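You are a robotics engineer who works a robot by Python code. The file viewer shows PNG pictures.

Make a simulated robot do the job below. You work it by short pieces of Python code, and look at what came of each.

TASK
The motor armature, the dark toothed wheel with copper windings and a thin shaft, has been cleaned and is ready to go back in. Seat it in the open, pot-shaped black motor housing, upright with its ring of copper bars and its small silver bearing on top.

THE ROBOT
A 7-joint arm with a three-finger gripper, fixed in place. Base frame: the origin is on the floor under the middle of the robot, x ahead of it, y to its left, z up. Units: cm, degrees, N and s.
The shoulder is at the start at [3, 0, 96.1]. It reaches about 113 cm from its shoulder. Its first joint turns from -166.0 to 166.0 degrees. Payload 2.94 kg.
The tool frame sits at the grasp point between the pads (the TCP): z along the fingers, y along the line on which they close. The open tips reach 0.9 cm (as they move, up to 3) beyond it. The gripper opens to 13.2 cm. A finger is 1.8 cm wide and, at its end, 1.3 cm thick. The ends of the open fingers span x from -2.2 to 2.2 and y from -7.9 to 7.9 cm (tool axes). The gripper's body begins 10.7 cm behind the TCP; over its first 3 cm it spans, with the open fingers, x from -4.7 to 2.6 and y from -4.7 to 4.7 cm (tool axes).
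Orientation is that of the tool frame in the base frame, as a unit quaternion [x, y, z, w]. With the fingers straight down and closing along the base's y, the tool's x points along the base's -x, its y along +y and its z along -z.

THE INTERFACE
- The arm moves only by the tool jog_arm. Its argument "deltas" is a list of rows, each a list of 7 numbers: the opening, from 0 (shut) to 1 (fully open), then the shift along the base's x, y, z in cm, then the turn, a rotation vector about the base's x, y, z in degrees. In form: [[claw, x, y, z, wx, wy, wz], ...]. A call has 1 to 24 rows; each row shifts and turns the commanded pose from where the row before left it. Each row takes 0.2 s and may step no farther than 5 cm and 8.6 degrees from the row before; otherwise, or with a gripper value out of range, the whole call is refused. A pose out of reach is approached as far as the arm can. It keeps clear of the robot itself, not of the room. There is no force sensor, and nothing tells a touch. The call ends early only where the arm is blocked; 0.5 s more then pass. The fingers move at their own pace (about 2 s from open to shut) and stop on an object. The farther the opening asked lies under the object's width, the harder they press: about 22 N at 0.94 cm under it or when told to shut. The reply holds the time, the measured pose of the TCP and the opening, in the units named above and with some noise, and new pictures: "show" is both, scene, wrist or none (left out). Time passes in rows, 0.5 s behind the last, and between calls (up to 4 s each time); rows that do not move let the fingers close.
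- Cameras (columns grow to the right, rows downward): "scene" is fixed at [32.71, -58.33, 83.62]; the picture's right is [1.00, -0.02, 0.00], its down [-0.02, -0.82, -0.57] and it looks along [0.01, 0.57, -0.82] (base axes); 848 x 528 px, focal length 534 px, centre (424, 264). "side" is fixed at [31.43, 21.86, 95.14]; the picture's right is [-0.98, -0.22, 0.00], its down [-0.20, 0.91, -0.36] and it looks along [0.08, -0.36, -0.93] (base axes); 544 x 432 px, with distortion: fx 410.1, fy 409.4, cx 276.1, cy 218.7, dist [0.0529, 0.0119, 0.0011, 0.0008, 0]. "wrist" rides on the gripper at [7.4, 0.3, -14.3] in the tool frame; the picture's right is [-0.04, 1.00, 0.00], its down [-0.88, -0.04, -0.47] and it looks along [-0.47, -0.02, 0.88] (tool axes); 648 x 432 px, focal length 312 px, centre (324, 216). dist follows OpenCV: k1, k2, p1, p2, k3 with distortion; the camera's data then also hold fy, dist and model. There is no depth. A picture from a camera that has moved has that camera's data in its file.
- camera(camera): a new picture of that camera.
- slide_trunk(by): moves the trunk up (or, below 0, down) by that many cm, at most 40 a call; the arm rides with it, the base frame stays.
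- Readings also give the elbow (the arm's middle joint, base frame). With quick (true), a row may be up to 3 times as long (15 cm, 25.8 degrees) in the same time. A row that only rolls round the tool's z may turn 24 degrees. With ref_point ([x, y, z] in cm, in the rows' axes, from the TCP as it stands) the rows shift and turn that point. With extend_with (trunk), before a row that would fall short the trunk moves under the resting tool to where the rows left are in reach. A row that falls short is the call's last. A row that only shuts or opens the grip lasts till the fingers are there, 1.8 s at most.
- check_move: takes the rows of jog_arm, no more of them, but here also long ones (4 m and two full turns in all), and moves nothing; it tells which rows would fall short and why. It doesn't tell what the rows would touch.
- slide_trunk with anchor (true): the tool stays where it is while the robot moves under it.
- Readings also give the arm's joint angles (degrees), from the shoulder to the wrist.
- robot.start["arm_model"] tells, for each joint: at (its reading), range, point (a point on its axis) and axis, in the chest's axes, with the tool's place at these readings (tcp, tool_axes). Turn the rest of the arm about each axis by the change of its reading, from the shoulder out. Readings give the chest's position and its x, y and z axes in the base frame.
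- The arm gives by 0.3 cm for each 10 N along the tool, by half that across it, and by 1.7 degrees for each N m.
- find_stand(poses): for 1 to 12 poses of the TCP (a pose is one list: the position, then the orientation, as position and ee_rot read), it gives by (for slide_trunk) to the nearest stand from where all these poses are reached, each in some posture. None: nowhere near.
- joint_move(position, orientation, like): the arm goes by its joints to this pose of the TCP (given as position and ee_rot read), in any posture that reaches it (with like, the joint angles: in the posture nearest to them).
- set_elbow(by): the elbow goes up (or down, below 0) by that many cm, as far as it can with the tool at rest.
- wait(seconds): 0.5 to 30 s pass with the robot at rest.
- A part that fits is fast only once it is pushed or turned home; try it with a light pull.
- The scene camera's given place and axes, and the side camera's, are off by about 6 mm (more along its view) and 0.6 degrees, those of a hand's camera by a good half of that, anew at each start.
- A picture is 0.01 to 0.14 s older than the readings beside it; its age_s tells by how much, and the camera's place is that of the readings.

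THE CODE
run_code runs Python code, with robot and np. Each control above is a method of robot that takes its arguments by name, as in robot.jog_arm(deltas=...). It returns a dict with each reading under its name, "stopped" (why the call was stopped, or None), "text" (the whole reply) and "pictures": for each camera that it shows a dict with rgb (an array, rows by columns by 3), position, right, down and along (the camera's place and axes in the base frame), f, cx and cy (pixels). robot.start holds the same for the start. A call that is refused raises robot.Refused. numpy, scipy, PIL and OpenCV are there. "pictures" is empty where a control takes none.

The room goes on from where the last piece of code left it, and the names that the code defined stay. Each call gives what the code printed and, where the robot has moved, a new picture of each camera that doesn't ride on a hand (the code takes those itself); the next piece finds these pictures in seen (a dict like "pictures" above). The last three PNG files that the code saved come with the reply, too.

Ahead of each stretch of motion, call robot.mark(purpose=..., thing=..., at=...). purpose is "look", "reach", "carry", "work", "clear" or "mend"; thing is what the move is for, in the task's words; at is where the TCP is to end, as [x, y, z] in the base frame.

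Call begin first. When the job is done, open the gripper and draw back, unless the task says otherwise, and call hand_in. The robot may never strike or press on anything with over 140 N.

Request:
begin()

```text
The code runs in /workdir/runs/start0.
clock: 0.0
position: [58.72, 0.77, 32.65]
ee_rot: [0.0, 1.0, -0.001, -0.001]
grip_width: 13.16
joint angles: [-0.8, 79.2, 1.5, 90.1, -0.1, 8.9, 0.8]
elbow: [47.86, 0.87, 99.99]
trunk travel left (down, up): [-2.5, 51.5]
chest position: [0.6, 0.06, 96.06]
chest axes: [[1.0, 0.0004, -0.006], [-0.0004, 1.0, -0.001], [0.006, 0.001, 1.0]]
at 0 s; pictures: scene, side
```

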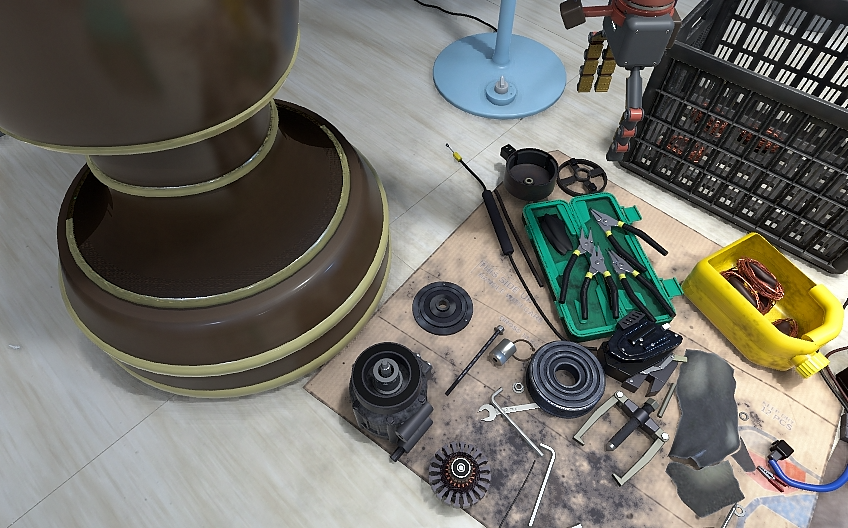

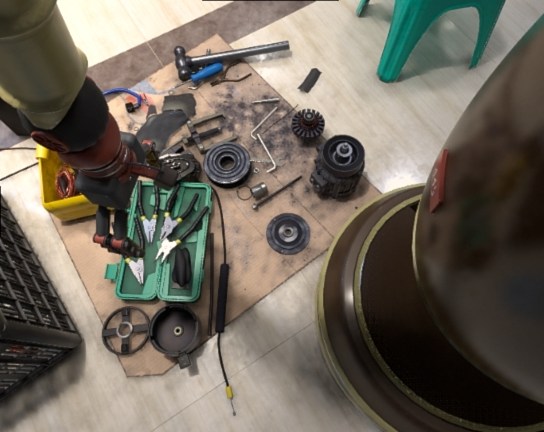

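```python
from PIL import Image
import cv2
print(robot.start.keys())
print(robot.start['text'])
print(robot.start['arm_model'])
P=robot.start['pictures']
print(P.keys())
for k in P:
    print(k,{a:b for a,b in P[k].items() if a!='rgb'})
def crop(p,box,s,name):
    im=Image.fromarray(p['rgb'].astype(np.uint8)).crop(box)
    im=im.resize((im.width*s,im.height*s),Image.LANCZOS); im.save(name)
crop(P['scene'],(330,320,530,528),5,'a.png')
crop(P['scene'],(480,120,630,230),7,'b.png')
w=robot.camera(camera='wrist')
print(w['text'])
Image.fromarray(w['pictures']['wrist']['rgb']).save('w.png')
```

```text
dict_keys(['stopped', 'text', 'clock', 'position', 'ee_rot', 'grip_width', 'joint angles', 'elbow', 'trunk travel left (down, up)', 'chest position', 'chest axes', 'pictures', 'arm_model'])
clock: 0.0
position: [58.72, 0.77, 32.65]
ee_rot: [0.0, 1.0, -0.001, -0.001]
grip_width: 13.16
joint angles: [-0.8, 79.2, 1.5, 90.1, -0.1, 8.9, 0.8]
elbow: [47.86, 0.87, 99.99]
trunk travel left (down, up): [-2.5, 51.5]
chest position: [0.6, 0.06, 96.06]
chest axes: [[1.0, 0.0004, -0.006], [-0.0004, 1.0, -0.001], [0.006, 0.001, 1.0]]
{'at': [-0.77, 79.19, 1.45, 90.13, -0.1, 8.93, 0.84], 'range': [[-164.0, 164.0], [-84.0, 118.0], [-26.0, 95.0], [2.0, 147.0], [-164.0, 164.0], [-115.0, 115.0], [-172.0, 172.0]], 'point': [[2.53, -0.08, -17.68], [2.42, -0.09, 0.12], [24.35, 0.2, 4.45], [47.09, 0.5, 4.12], [53.39, 0.6, -8.21], [58.06, 0.68, -35.89], [58.13, 0.69, -42.89]], 'axis': [[0.006, 0.001, -1.0], [-0.0134, 0.9999, 0.0009], [-0.0134, 0.9999, 0.0009], [-0.0134, 0.9999, 0.0009], [0.1663, 0.0031, -0.9861], [-0.0152, 0.9999, 0.0006], [0.0113, 0.0008, -0.9999]], 'slides': [False, False, False, False, False, False, False], 'tcp': [58.36, 0.71, -62.69], 'tool_axes': [[-0.9999, -0.0005, -0.0113], [-0.0005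, 1.0, 0.0008], [0.0113, 0.0008, -0.9999]]}
dict_keys(['scene', 'wrist', 'side'])
scene {'position': array([ 32.71, -58.33,  83.62]), 'right': array([ 0.9997, -0.0231,  0.    ]), 'down': array([-0.0189, -0.8202, -0.5718]), 'along': array([ 0.0132,  0.5716, -0.8204]), 'f': 534.5, 'cx': 424.0, 'cy': 264.0, 'age_s': 0.024}
wrist {'position': array([51.35,  1.05, 46.7 ]), 'right': array([ 4.190e-02,  9.991e-01, -5.000e-04]), 'down': array([ 0.8789, -0.0366,  0.4756]), 'along': array([ 0.4752, -0.0203, -0.8797]), 'f': 312.5, 'cx': 324.0, 'cy': 216.0, 'age_s': 0.026}
side {'position': array([31.43, 21.86, 95.14]), 'right': array([-0.9756, -0.2197,  0.    ]), 'down': array([-0.2045,  0.9083, -0.3648]), 'along': array([ 0.0802, -0.3559, -0.9311]), 'f': 410.1, 'cx': 276.1, 'cy': 218.7, 'fy': 409.4, 'dist': array([0.0529, 0.0119, 0.0011, 0.0008, 0.    ]), 'model': 'radial', 'age_s': 0.027}
taken
at 0 s; pictures: a.png, b.png, w.png
```

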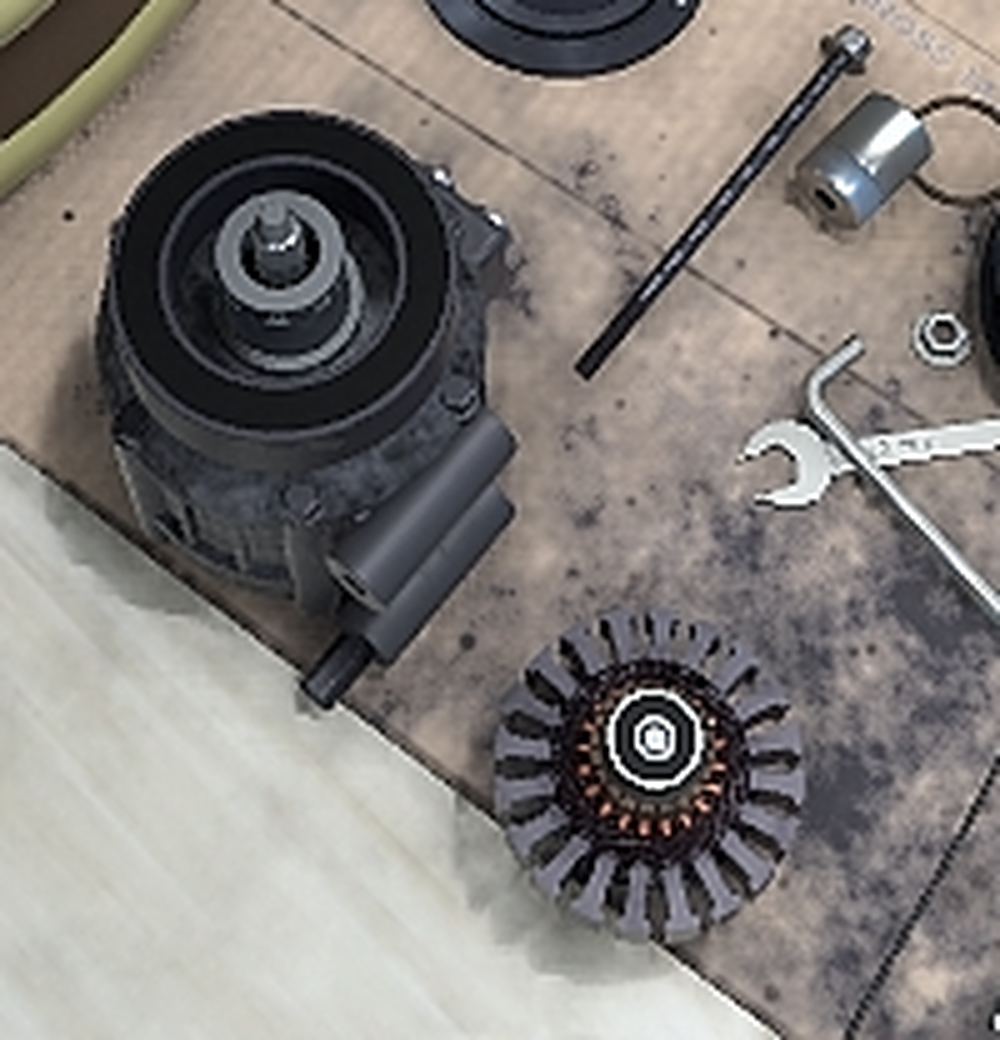

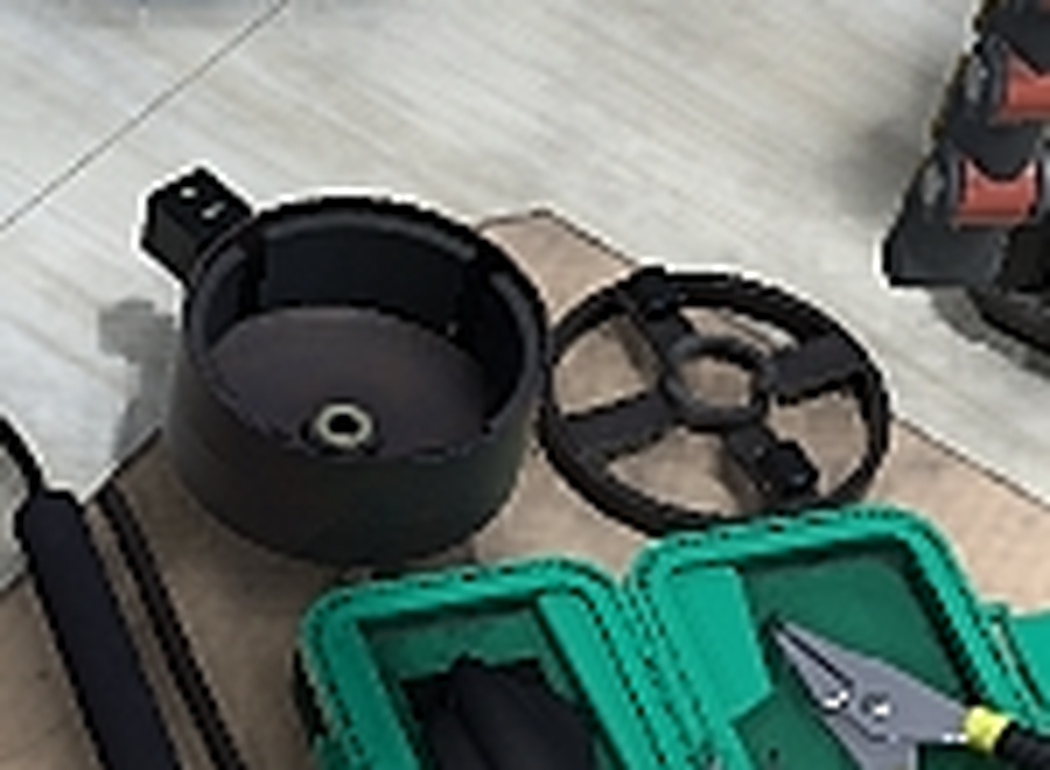

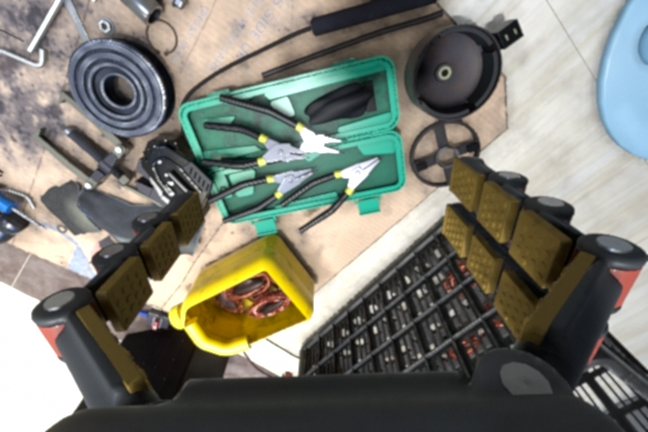

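```python
W0=w['pictures']['wrist']
crop(P['side'],(280,95,380,205),9,'a.png')
crop(P['side'],(90,285,220,385),8,'b.png')
crop(W0,(390,5,540,195),5,'w.png')
```

```text
at 0 s; pictures: a.png, b.png, w.png
```

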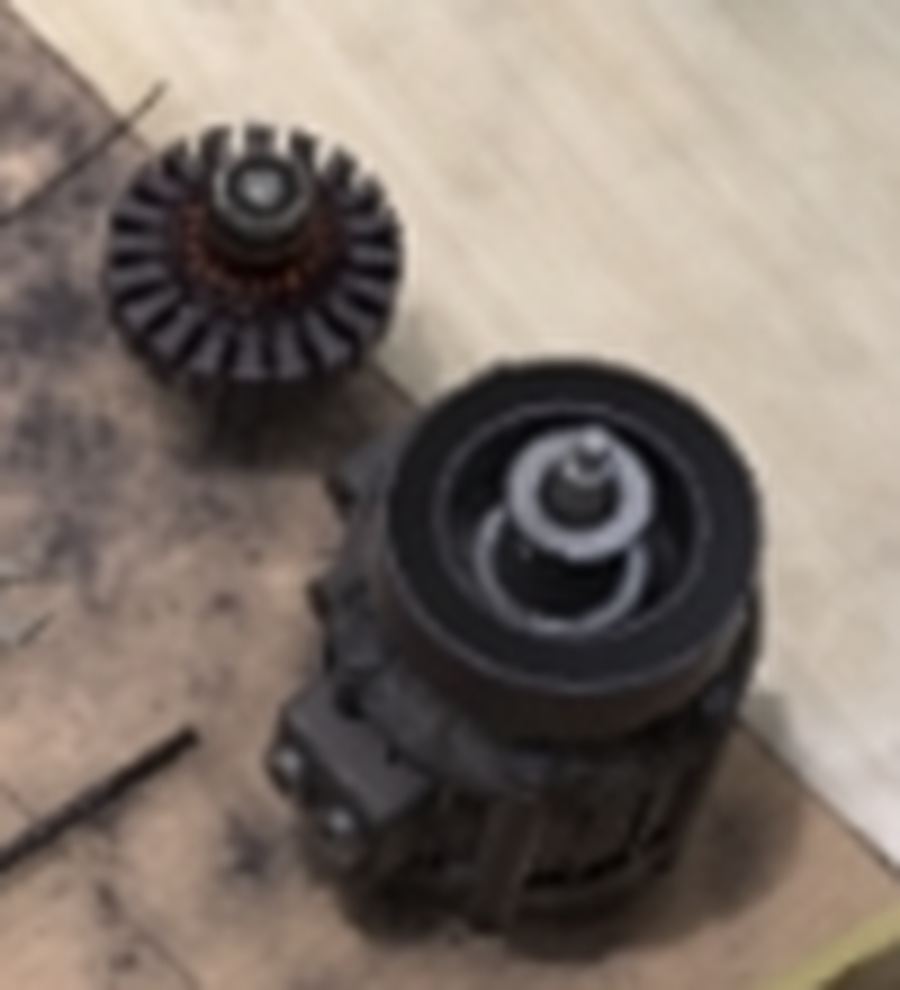

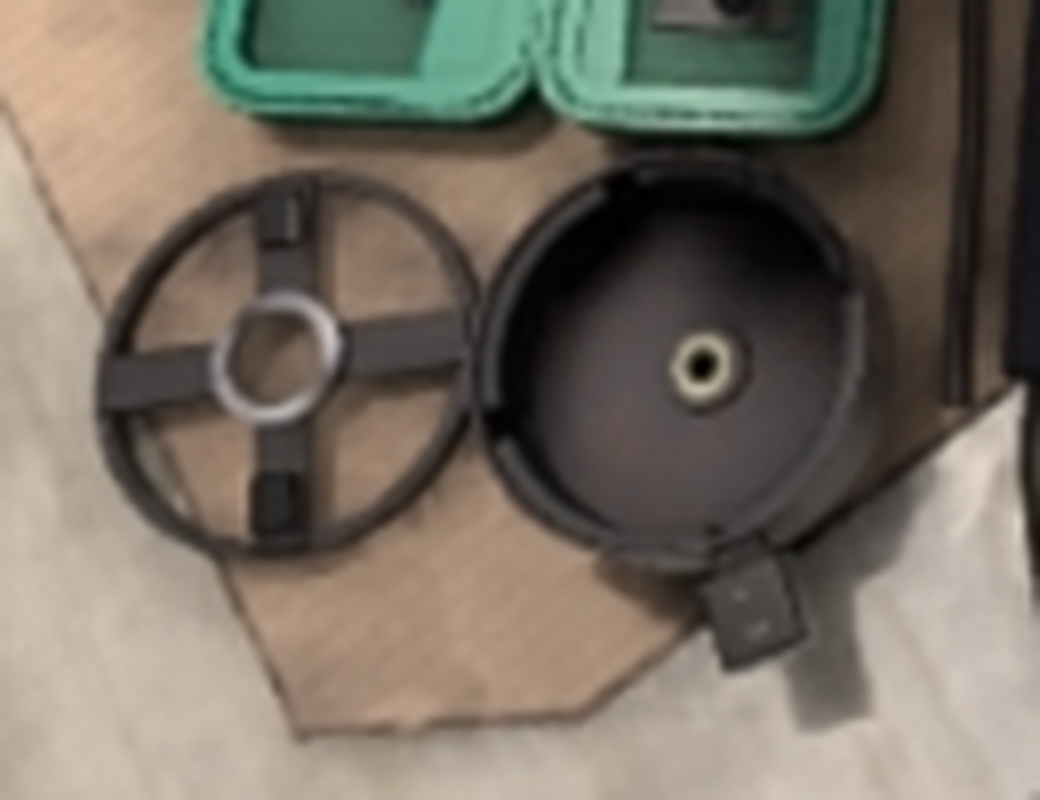

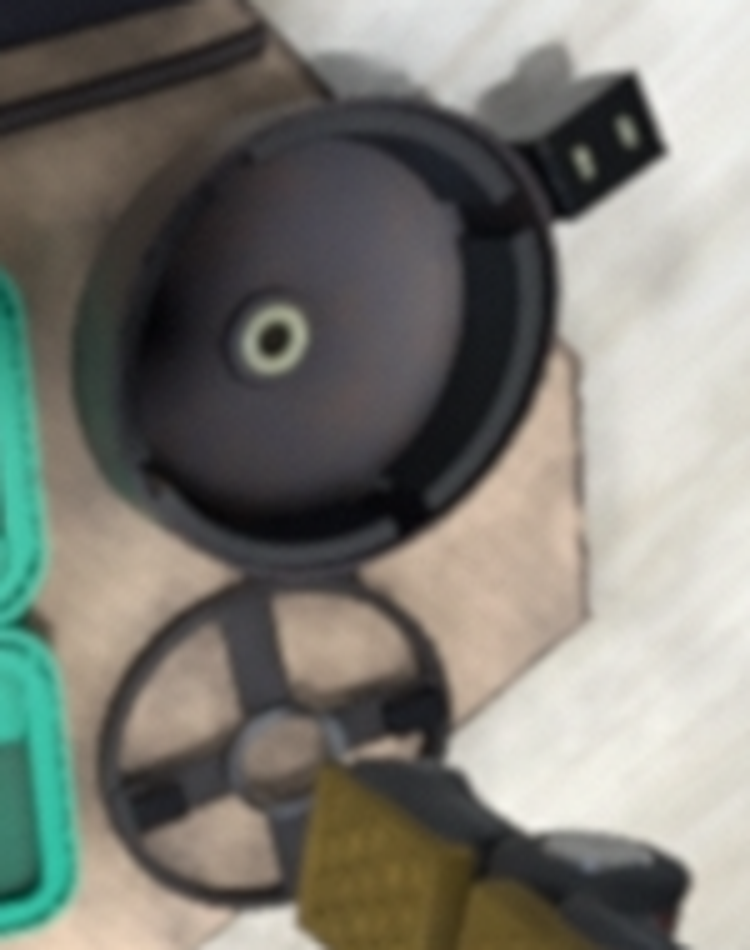

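```python
from scipy.spatial.transform import Rotation as Rot
from scipy.optimize import least_squares
np.set_printoptions(precision=3,suppress=True)
def ray(p,uv):
    u,v=uv
    x=(u-p['cx'])/p['f']; y=(v-p['cy'])/p.get('fy',p['f'])
    if 'dist' in p:
        q=cv2.undistortPoints(np.array([[[x,y]]],float),np.eye(3),np.array(p['dist'],float))[0,0]; x,y=q
    d=np.array(p['right'])*x+np.array(p['down'])*y+np.array(p['along'])
    return np.array(p['position'],float),d/np.linalg.norm(d)
def proj(p,X):
    X=np.atleast_2d(X)-p['position']
    z=X@p['along']; x=X@p['right']/z; y=X@p['down']/z
    if 'dist' in p:
        k1,k2,p1,p2,k3=p['dist']; r2=x*x+y*y; s=1+k1*r2+k2*r2*r2+k3*r2**3
        x,y=x*s+2*p1*x*y+p2*(r2+2*x*x), y*s+p1*(r2+2*y*y)+2*p2*x*y
    return np.c_[p['cx']+p['f']*x,p['cy']+p.get('fy',p['f'])*y]
def tri(obs):
    A=np.zeros((3,3));b=np.zeros(3);rs=[ray(p,uv) for p,uv in obs]
    for o,d in rs:
        M=np.eye(3)-np.outer(d,d);A+=M;b+=M@o
    X=np.linalg.solve(A,b)
    return X,[round(float(np.linalg.norm(np.cross(X-o,d))),2) for o,d in rs]
def onz(p,uv,z):
    o,d=ray(p,uv); return o+d*(z-o[2])/d[2]
S=P['scene'];D=P['side']
bs=(480+342/7,120+425/7); bd=(90+702/8,285+367/8); bw=(390+273/5,5+339/5)
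print('bush',tri([(S,bs),(D,bd),(W0,bw)]),tri([(S,bs),(D,bd)]),tri([(S,bs),(W0,bw)]),tri([(D,bd),(W0,bw)]))
print('arm top',tri([(S,(330+655/5,320+739/5)),(D,(280+262/9,95+187/9))]))
print('arm core',tri([(S,(330+650/5,320+774/5)),(D,(280+254/9,95+254/9))]))
print('compr top',tri([(S,(330+275/5,320+210/5)),(D,(280+593/9,95+443/9))]))
print('corner',tri([(S,(480+543/7,120+208/7)),(D,(90+298/8,285+738/8)),(W0,(390+588/5,5+617/5))]))
for z in (3,4,5):
    print(z,np.linalg.norm(onz(S,(330+496/5,320+775/5),z)-onz(S,(330+804/5,320+772/5),z)))
for z in (4,5,6):
    print(z,onz(S,(480+183/7,120+325/7),z),onz(S,(480+548/7,120+325/7),z))
```

```text
bush (array([54.848, 16.464,  4.295]), [0.89, 0.83, 0.62]) (array([54.89 , 16.827,  4.361]), [0.79, 0.79]) (array([54.819, 14.904,  6.642]), [0.25, 0.25]) (array([54.903, 16.749,  1.447]), [0.11, 0.11])
arm top (array([ 37.502, -39.849,   9.002]), [0.61, 0.61])
arm core (array([ 37.522, -39.957,   5.668]), [0.63, 0.63])
compr top (array([ 27.656, -28.139,  17.587]), [0.54, 0.54])
corner (array([62.827, 27.47 ,  1.903]), [1.14, 0.86, 0.81])
3 8.887623738405455
4 8.777382808879212
5 8.667141879352977
4 [51.645 21.485  4.   ] [62.49  21.235  4.   ]
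5 [51.408 20.483  5.   ] [62.116 20.235  5.   ]
6 [51.17 19.48  6.  ] [61.742 19.236  6.   ]
at 0 s; pictures: none, as the robot has not moved
```

```python
def ortho(p,x0,x1,y0,y1,z,res=0.08):
    xs=np.arange(x0,x1,res); ys=np.arange(y1,y0,-res)
    X,Y=np.meshgrid(xs,ys)
    pts=np.c_[X.ravel(),Y.ravel(),np.full(X.size,z)]
    uv=proj(p,pts)-0.5
    return cv2.remap(p['rgb'],uv[:,0].reshape(X.shape).astype(np.float32),uv[:,1].reshape(X.shape).astype(np.float32),cv2.INTER_CUBIC)
for n,p in (('a',S),('b',D),('w',W0)):
    Image.fromarray(ortho(p,10,95,-55,35,0.4)).save(n+'.png')
```

```text
at 0 s; pictures: a.png, b.png, w.png
```

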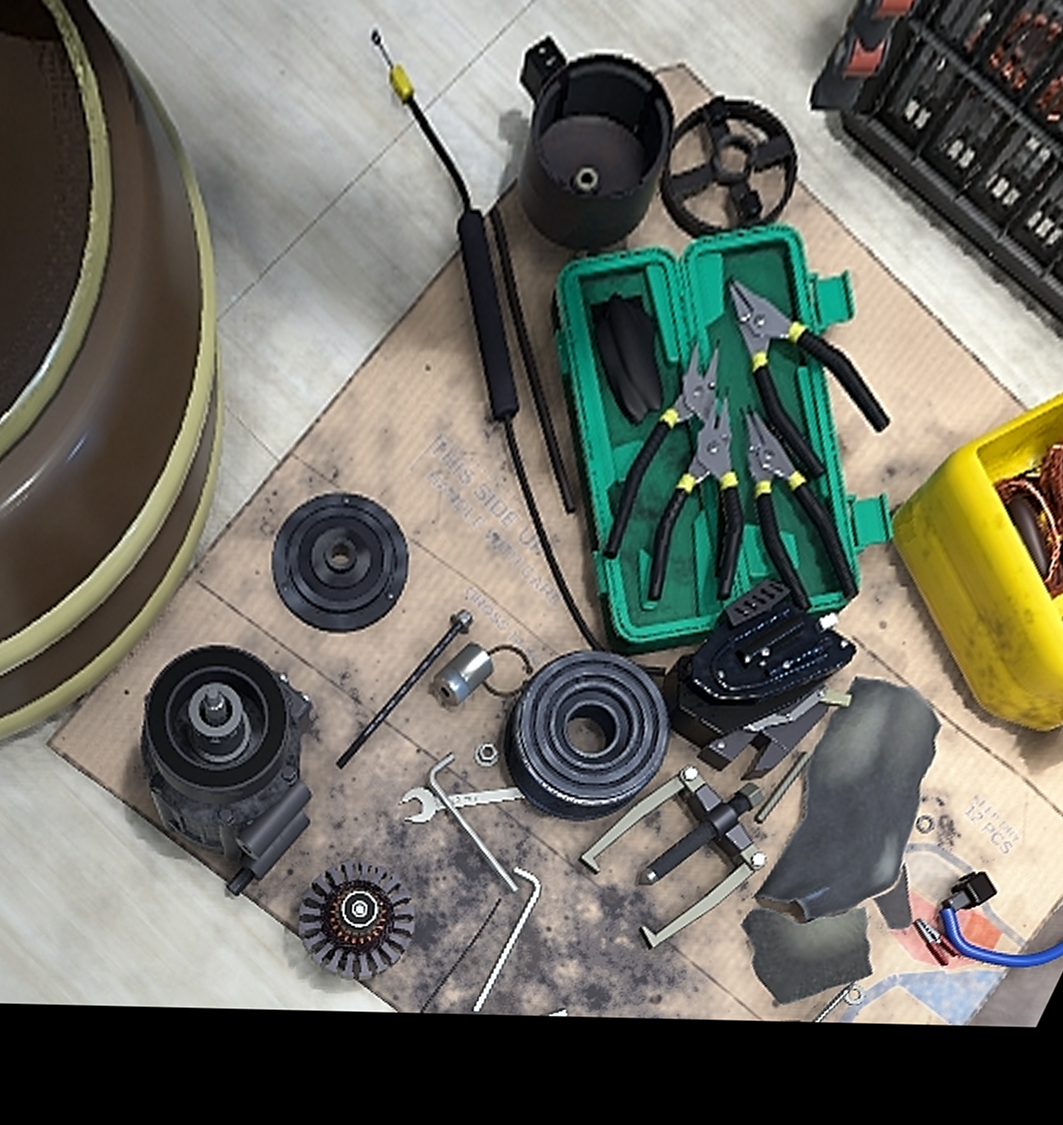

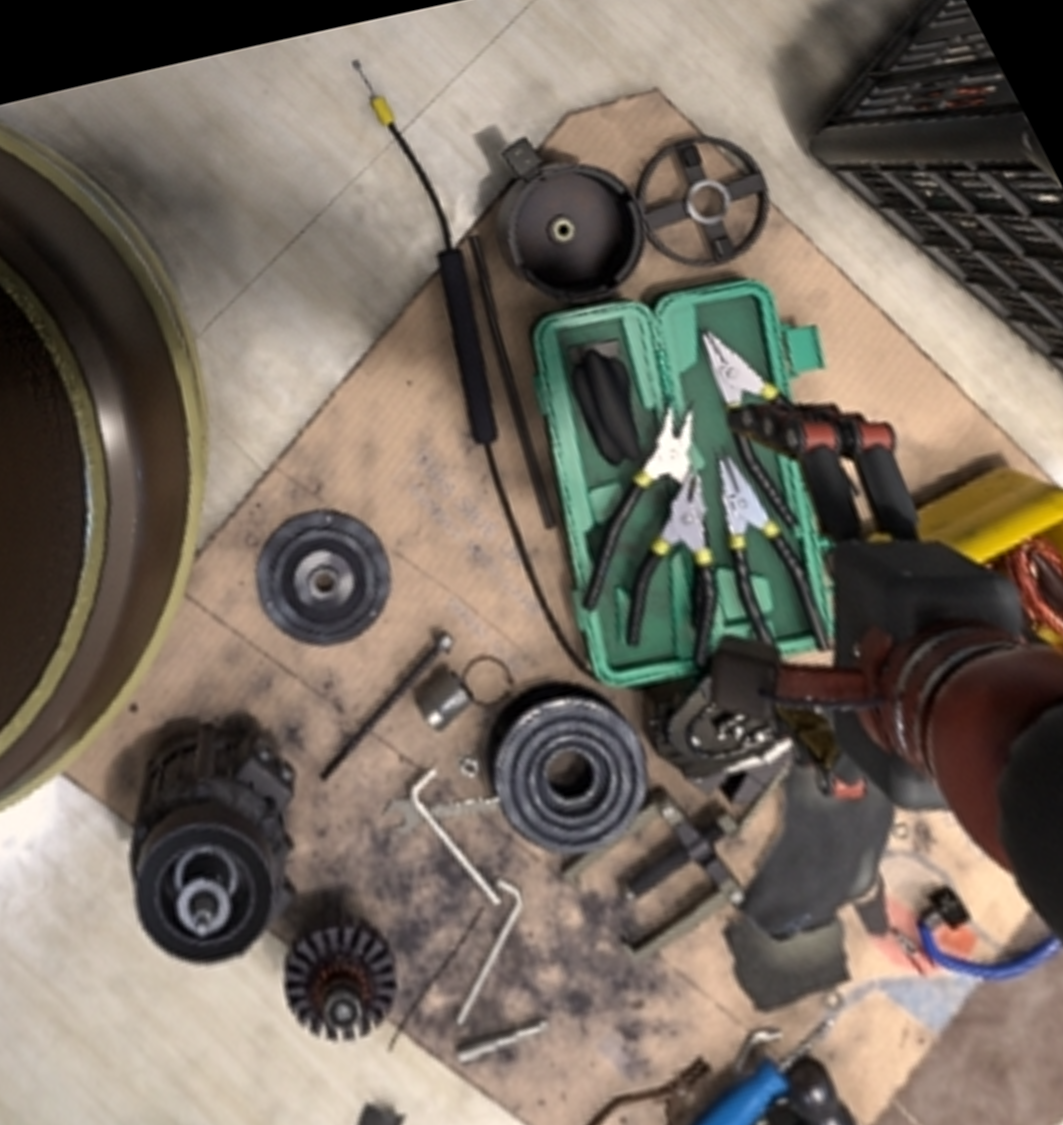

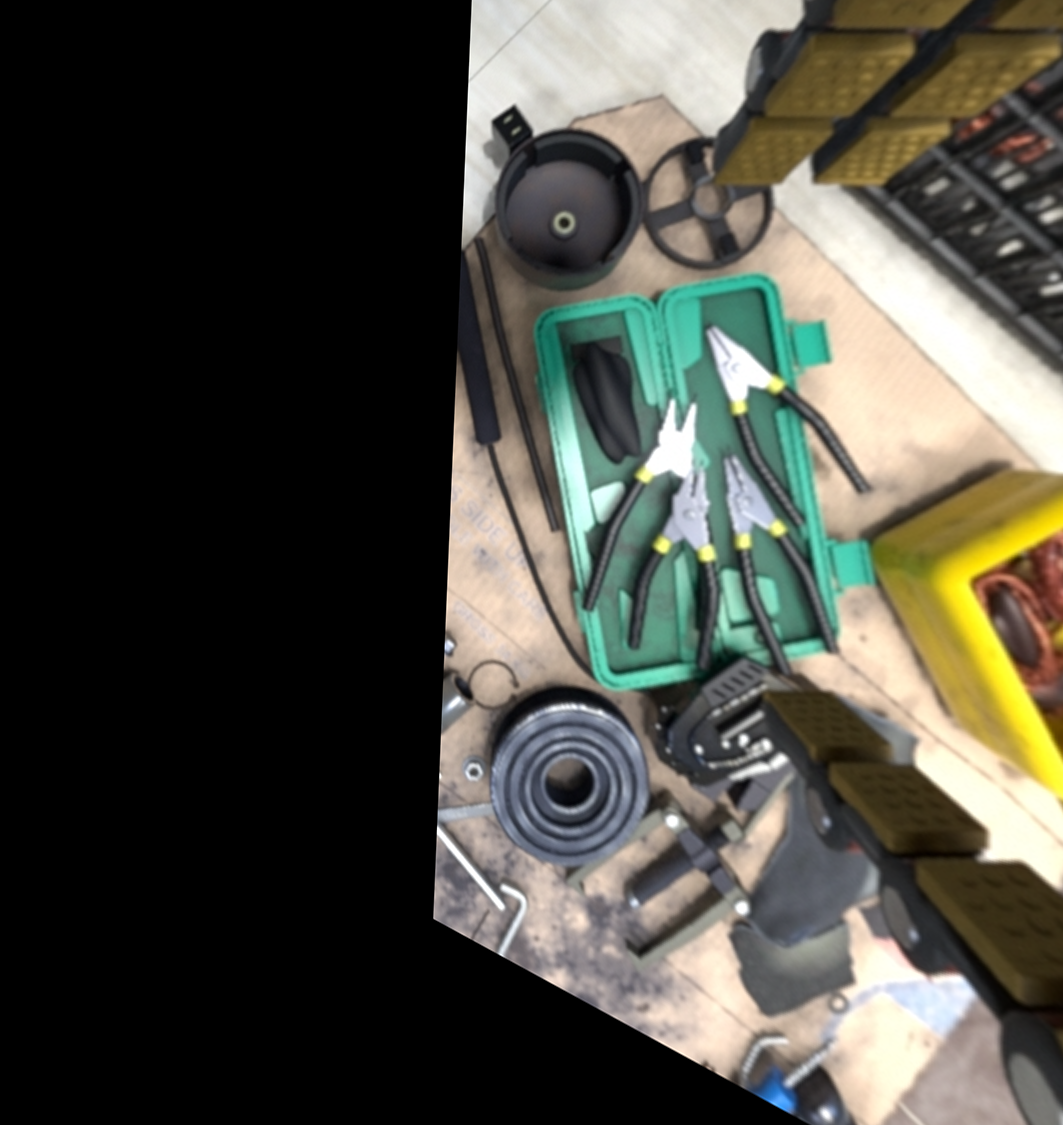

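```python
def o2uv(p,q,x0=10,y1=35,z=0.4,res=0.08):
    return proj(p,[x0+q[0]*res,y1-q[1]*res,z])[0]
C=[ ((682,64),(657,88),(662,96),0.4),
((428,368),(409,382),None,0.4),
((487,753),(469,767),(473,770),None),
((343,765),(325,776),None,None),
((506,670),(488,681),(493,685),0.5),
((924,824),(900,830),None,0.5),
((853,994),(833,999),(838,1002),0.6),
((376,37),(356,64),None,None),
((401,82),(382,110),None,None),
((515,890),(498,902),(502,907),None),
((517,872),(498,884),(503,888),None),
((500,900),(481,909),(487,913),0.5),
((571,512),(551,526),(556,530),None),
((670,417),(641,480),(644,475),None),
((688,482),(661,548),(663,544),None),
((729,480),(703,556),(707,553),None),
((763,487),(739,541),(743,540),None),
((796,481),(769,530),(779,527),None),
((797,331),(769,391),(776,384),None),
((779,1003),(760,1009),(766,1014),0.6),
((689,774),(667,814),(672,820),None),
((759,859),(735,897),(741,908),None)]
cams={'S':S,'D':D,'W0':W0}
pts={}; zpri={}
for i,c in enumerate(C):
    pts['p%d'%i]=[(k,o2uv(cams[k],q)) for k,q in zip(('S','D','W0'),c[:3]) if q is not None]
    if c[3] is not None: zpri['p%d'%i]=c[3]
pts['bush']=[('S',bs),('D',bd),('W0',bw)]
pts['atop']=[('S',(330+655/5,320+739/5)),('D',(280+262/9,95+187/9))]
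pts['acore']=[('S',(330+650/5,320+774/5)),('D',(280+254/9,95+254/9))]
pts['comp']=[('S',(330+275/5,320+210/5)),('D',(280+593/9,95+443/9))]
def adj(p,x):
    # x: shift (camera axes) and rotation (camera axes, deg)
    R=np.c_[p['right'],p['down'],p['along']]
    U,_,Vt=np.linalg.svd(R); R=U@Vt
    R2=R@Rot.from_rotvec(np.radians(x[3:6])).as_matrix()
    q=dict(p); q['position']=np.array(p['position'])+R@x[:3]; q['right'],q['down'],q['along']=R2.T
    return q
def grp(k): return k[0]
def BA(pts,zpri,sig=0.5,verbose=True):
    names=list(pts); G=['S','D','W']
    X0=np.array([tri([(cams[k],uv) for k,uv in pts[n]])[0] for n in names])
    pri={'S':np.array([.4,.4,.7,.4,.4,.4]),'D':np.array([.4,.4,.7,.4,.4,.4]),'W':np.array([.22,.22,.35,.22,.22,.22])}
    def f(x):
        cs={k:adj(cams[k],x[6*G.index(grp(k)):][:6]) for k in cams}
        X=x[19:].reshape(-1,3); r=[]
        for n,Xi in zip(names,X):
            for k,uv in pts[n]: r+=list((proj(cs[k],Xi)[0]-uv)/sig)
            if n in zpri: r.append((Xi[2]-zpri[n]-x[18])/0.15)
        for i,g in enumerate(G): r+=list(x[6*i:6*i+6]/pri[g])
        r.append(x[18]/0.2)
        return np.array(r)
    s=least_squares(f,np.r_[np.zeros(19),X0.ravel()],loss='soft_l1',f_scale=2)
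    E={g:s.x[6*i:6*i+6] for i,g in enumerate(G)}
    X=dict(zip(names,s.x[19:].reshape(-1,3)))
    if verbose: print(E,s.x[18],'rms',np.sqrt(np.mean(s.fun**2)))
    return E,X
E,X=BA(pts,zpri)
for n in X: print(n,X[n])
Sc=adj(S,E['S']);Dc=adj(D,E['D']);Wc=adj(W0,E['W'])
```

```text
{'S': array([-0.318, -0.085,  0.444, -0.699, -0.257, -0.03 ]), 'D': array([-0.143, -0.109,  0.173,  0.109, -0.222,  0.044]), 'W': array([-0.019,  0.083, -0.177, -0.111,  0.183,  0.03 ])} -0.062411040996621675 rms 0.4651153040544136
p0 [63.137 27.72   0.326]
p1 [43.308  4.184  0.289]
p2 [ 47.999 -26.32    0.814]
p3 [ 36.661 -27.193   0.554]
p4 [ 49.554 -19.683   0.492]
p5 [ 82.713 -31.707   0.405]
p6 [ 77.247 -45.149   0.418]
p7 [39.043 29.634  0.612]
p8 [41.052 25.96   0.799]
p9 [ 50.295 -37.107   0.874]
p10 [ 50.395 -35.675   0.812]
p11 [ 49.107 -37.844   0.558]
p12 [54.593 -7.279  0.528]
p13 [60.794 -2.558  4.363]
p14 [62.125 -7.591  4.676]
p15 [64.969 -8.003  5.558]
p16 [68.265 -7.414  3.832]
p17 [71.039 -6.596  3.307]
p18 [70.645  4.185  3.948]
p19 [ 71.354 -45.906   0.54 ]
p20 [ 63.143 -28.765   3.038]
p21 [ 68.398 -35.298   3.181]
bush [54.974 16.541  2.859]
atop [ 37.483 -40.399   8.443]
acore [ 37.513 -40.537   5.055]
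comp [ 27.581 -28.679  17.033]
at 0 s; pictures: none, as the robot has not moved
```

```python
from PIL import ImageDraw
def circ(c,r,n=72,ax=(0,0,1)):
    ax=np.array(ax,float);ax/=np.linalg.norm(ax)
    e1=np.cross(ax,[0,1,0]);e1/=np.linalg.norm(e1);e2=np.cross(ax,e1)
    t=np.linspace(0,2*np.pi,n+1)[:,None]
    return np.array(c)+r*(np.cos(t)*e1+np.sin(t)*e2)
def ov(p,box,s,curves,name=None,gamma=0.6,dots=True):
    a=(255*(p['rgb']/255.)**gamma).astype(np.uint8)
    im=Image.fromarray(a).crop(box); im=im.resize((im.width*s,im.height*s),Image.BICUBIC)
    d=ImageDraw.Draw(im)
    cols=['red','lime','cyan','yellow','magenta','orange','white']
    for i,c in enumerate(curves):
        uv=(proj(p,c)-box[:2])*s
        for q in uv: d.ellipse([q[0]-1.2,q[1]-1.2,q[0]+1.2,q[1]+1.2],fill=cols[i%7])
    if name: im.save(name)
    return im
H=X['bush'][:2]
cv=[circ([*H,6.2],5.3),circ([*H,0.4],5.3),circ([*H,5.8],4.55),circ([*H,2.86],0.85)]
ov(Sc,(490,135,570,210),12,cv,'a.png');ov(Dc,(140,295,210,375),12,cv,'b.png');ov(Wc,(400,10,530,125),8,cv,'w.png')
```

```text
at 0 s; pictures: a.png, b.png, w.png
```

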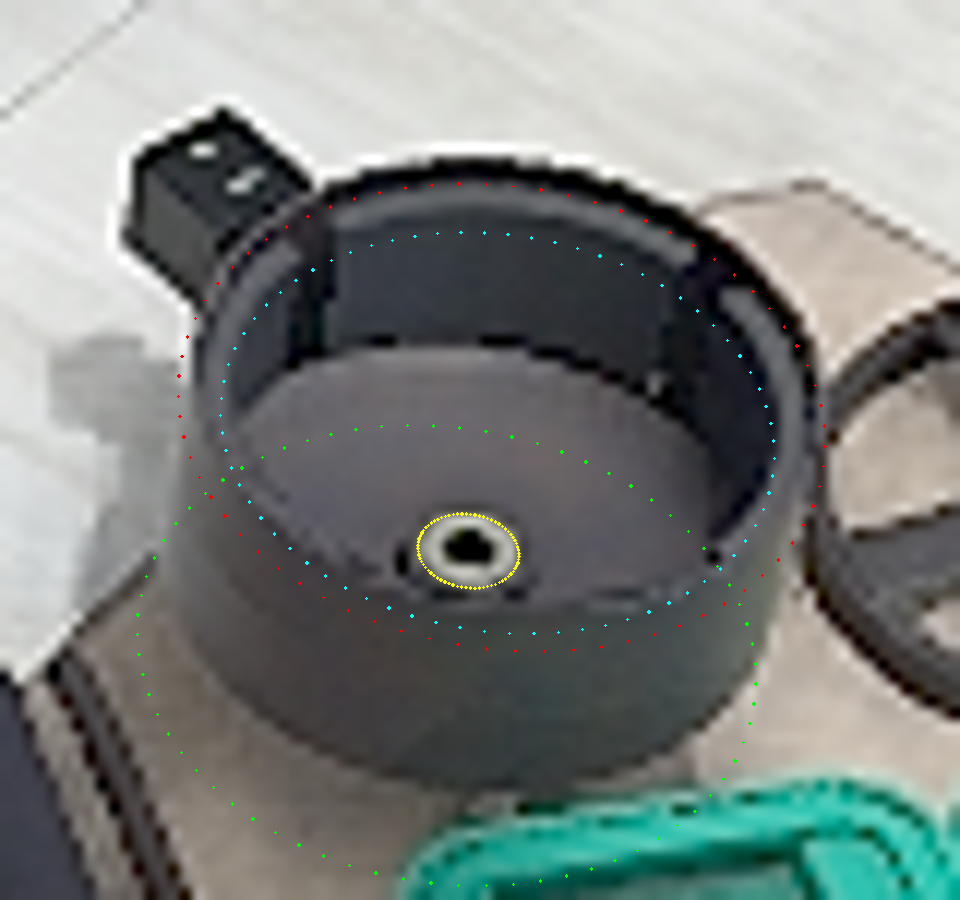

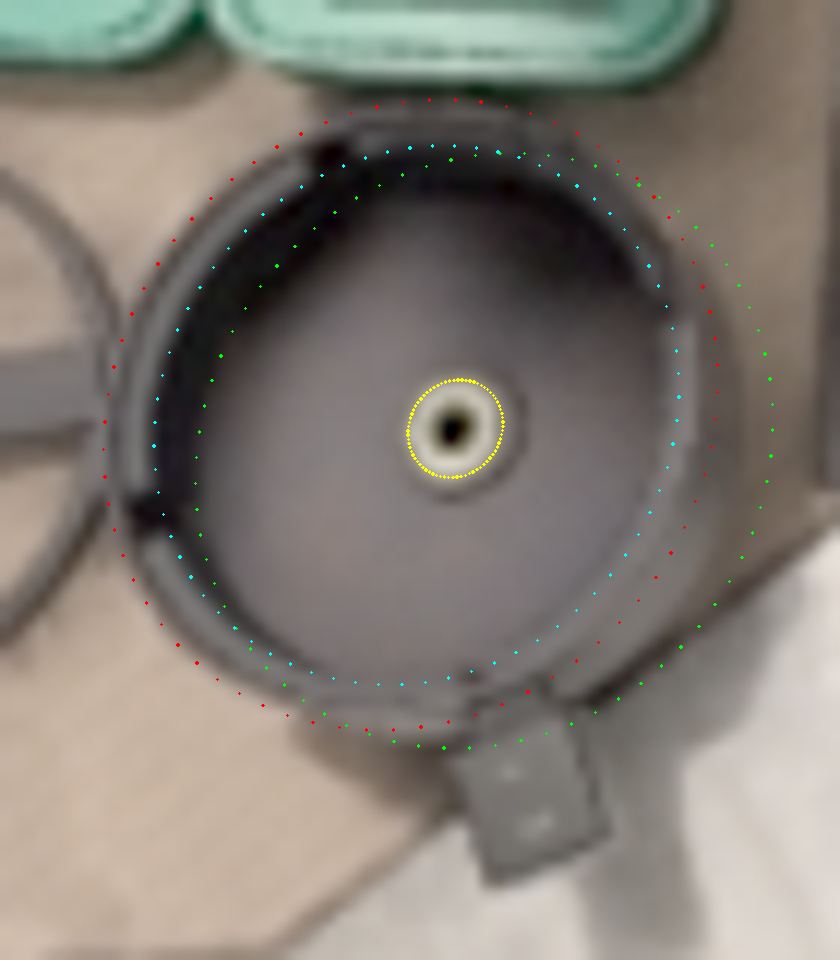

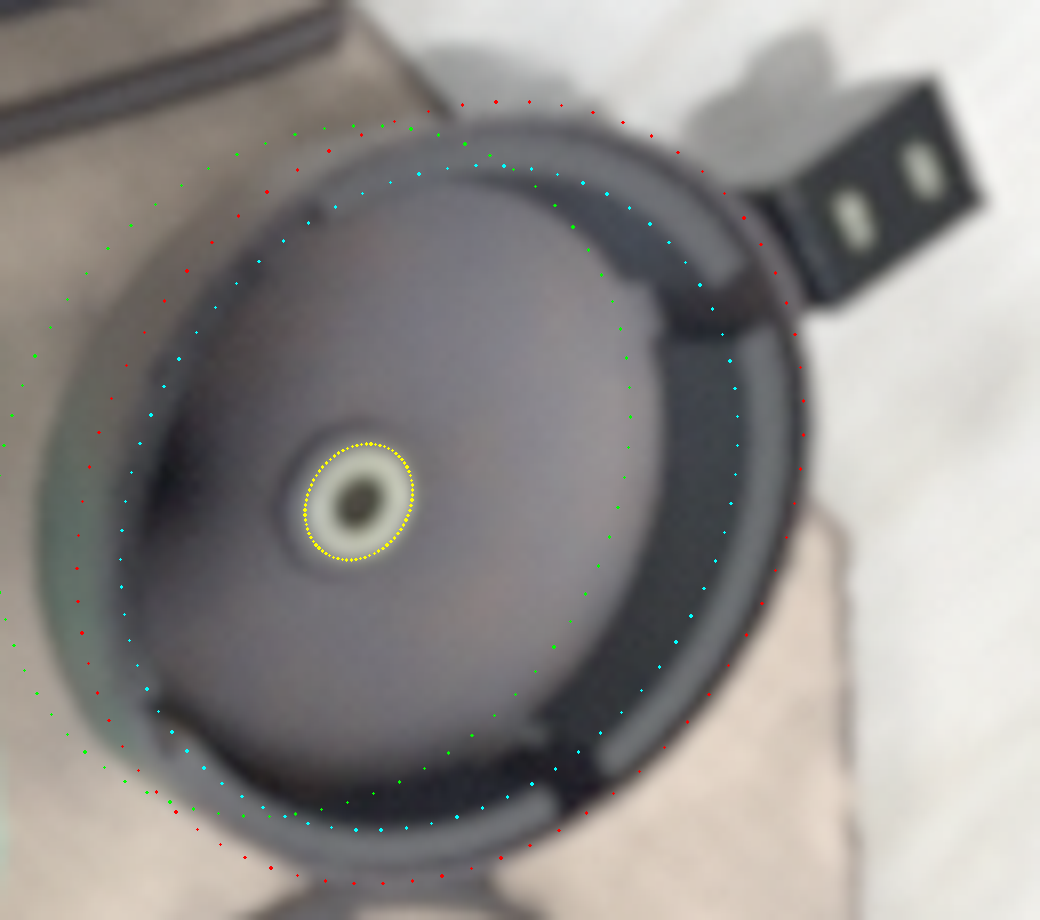

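```python
cv=[circ([*H,6.9],5.05),circ([*H,2.2],5.05),circ([*H,6.3],4.45),circ([*H,2.86],0.4)]
def mosaic(ims,name):
    Wd=sum(i.width for i in ims);Ht=max(i.height for i in ims)
    m=Image.new('RGB',(Wd,Ht));x=0
    for i in ims: m.paste(i,(x,0));x+=i.width
    m.save(name)
mosaic([ov(Sc,(495,135,565,210),9,cv),ov(Wc,(400,10,510,125),6,cv)],'w.png')
A=X['atop'][:2]
cv=[circ([*A,5.05],4.3),circ([*A,8.2],1.3),circ([*A,3.5],4.3),circ([*A,0.4],2)]
ov(Sc,(415,430,505,520),11,cv,'a.png');ov(Dc,(283,98,335,155),18,cv,'b.png')
```

```text
at 0 s; pictures: w.png, a.png, b.png
```

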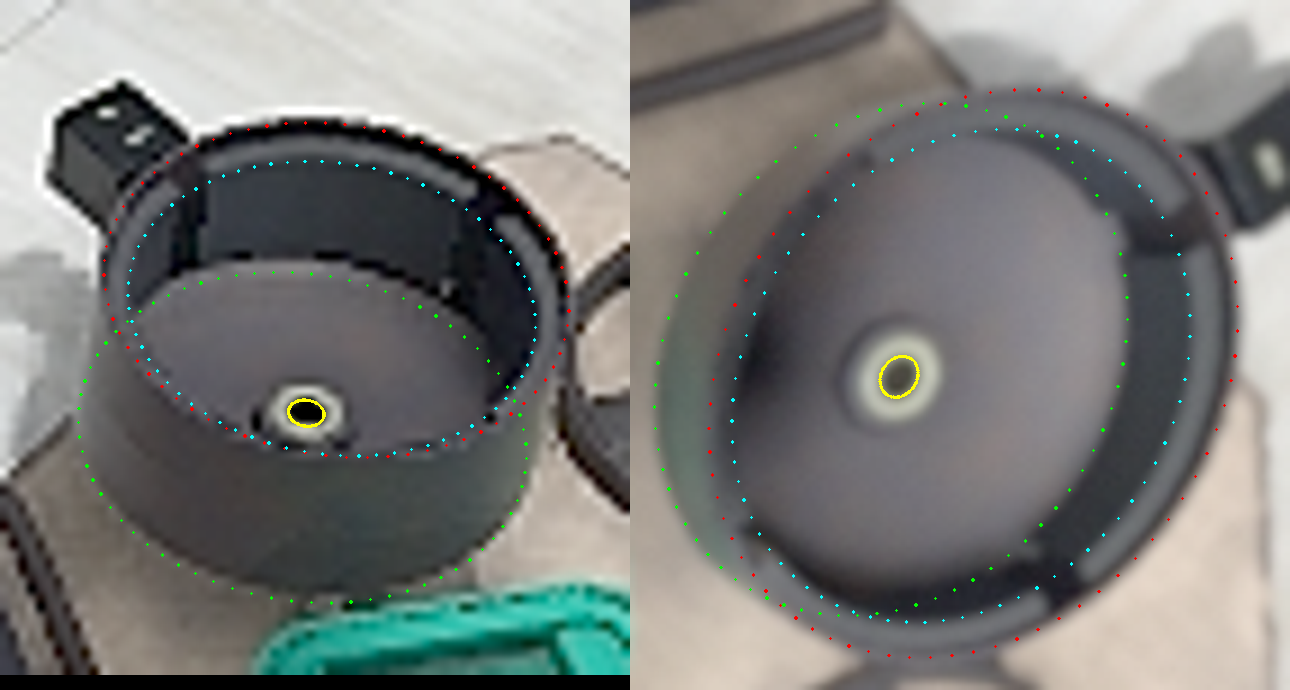

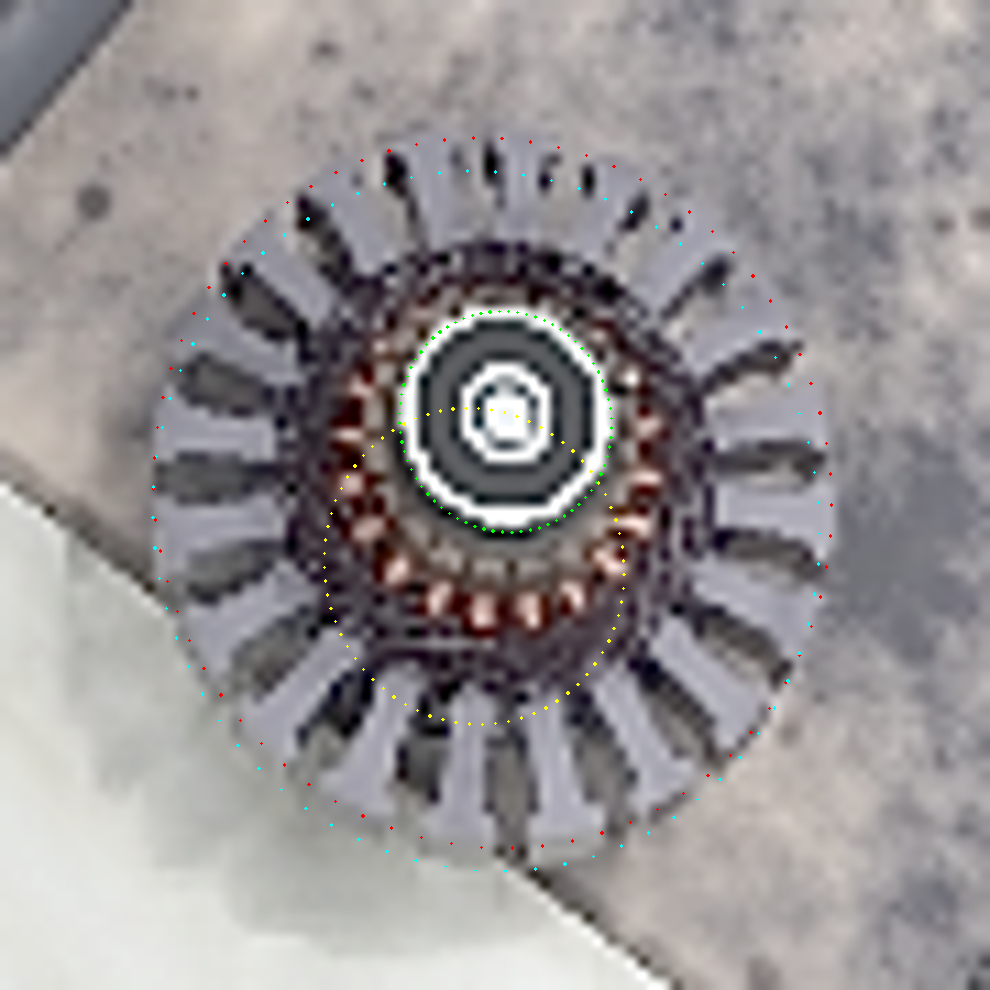

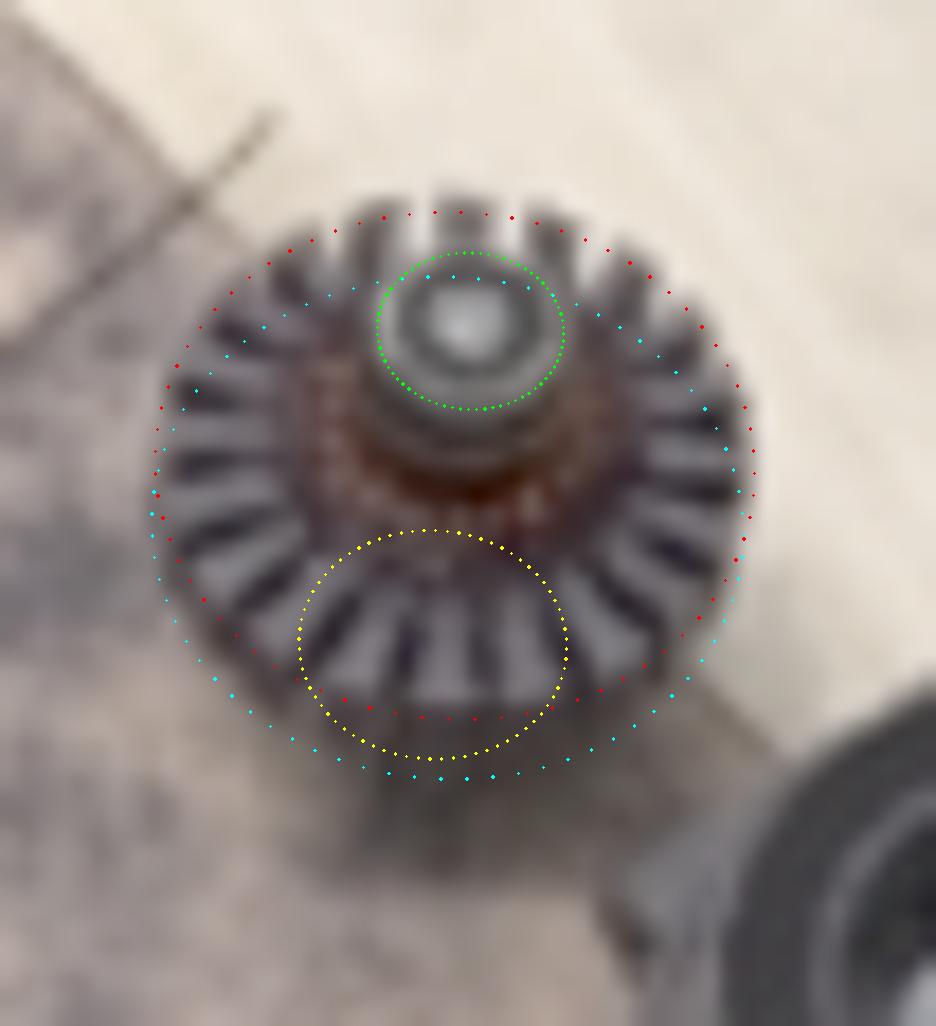

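```python
def Rm(q): return Rot.from_quat(q).as_matrix()
T0=np.array(robot.start['position']);R0=Rm(robot.start['ee_rot'])
def t2b(T,R,p): return T+np.atleast_2d(p)@R.T
tips=t2b(T0,R0,[[x,y,0.9] for x in (-2.2,-0.4,0.4,2.2) for y in (6.6,7.9)]+[[x,-y,0.9] for x in (-.9,.9) for y in (6.6,7.9)])
ov(Sc,(550,0,700,180),6,[tips,T0[None]],'a.png',gamma=0.8)
ov(Wc,(0,100,648,432),2,[tips,T0[None]],'w.png',gamma=0.8)
print(robot.check_move(deltas=[[0.4,-21.2,-41.2,-8,0,0,0],[0.4,0,0,-16,0,0,0],[0.4,0,0,14,0,0,0],[0.4,17.5,57,0,0,0,0],[0.4,0,0,-14,0,0,0]])['text'])
```

```text
every row is in reach
at 0 s; pictures: scene, side, a.png, w.png
```

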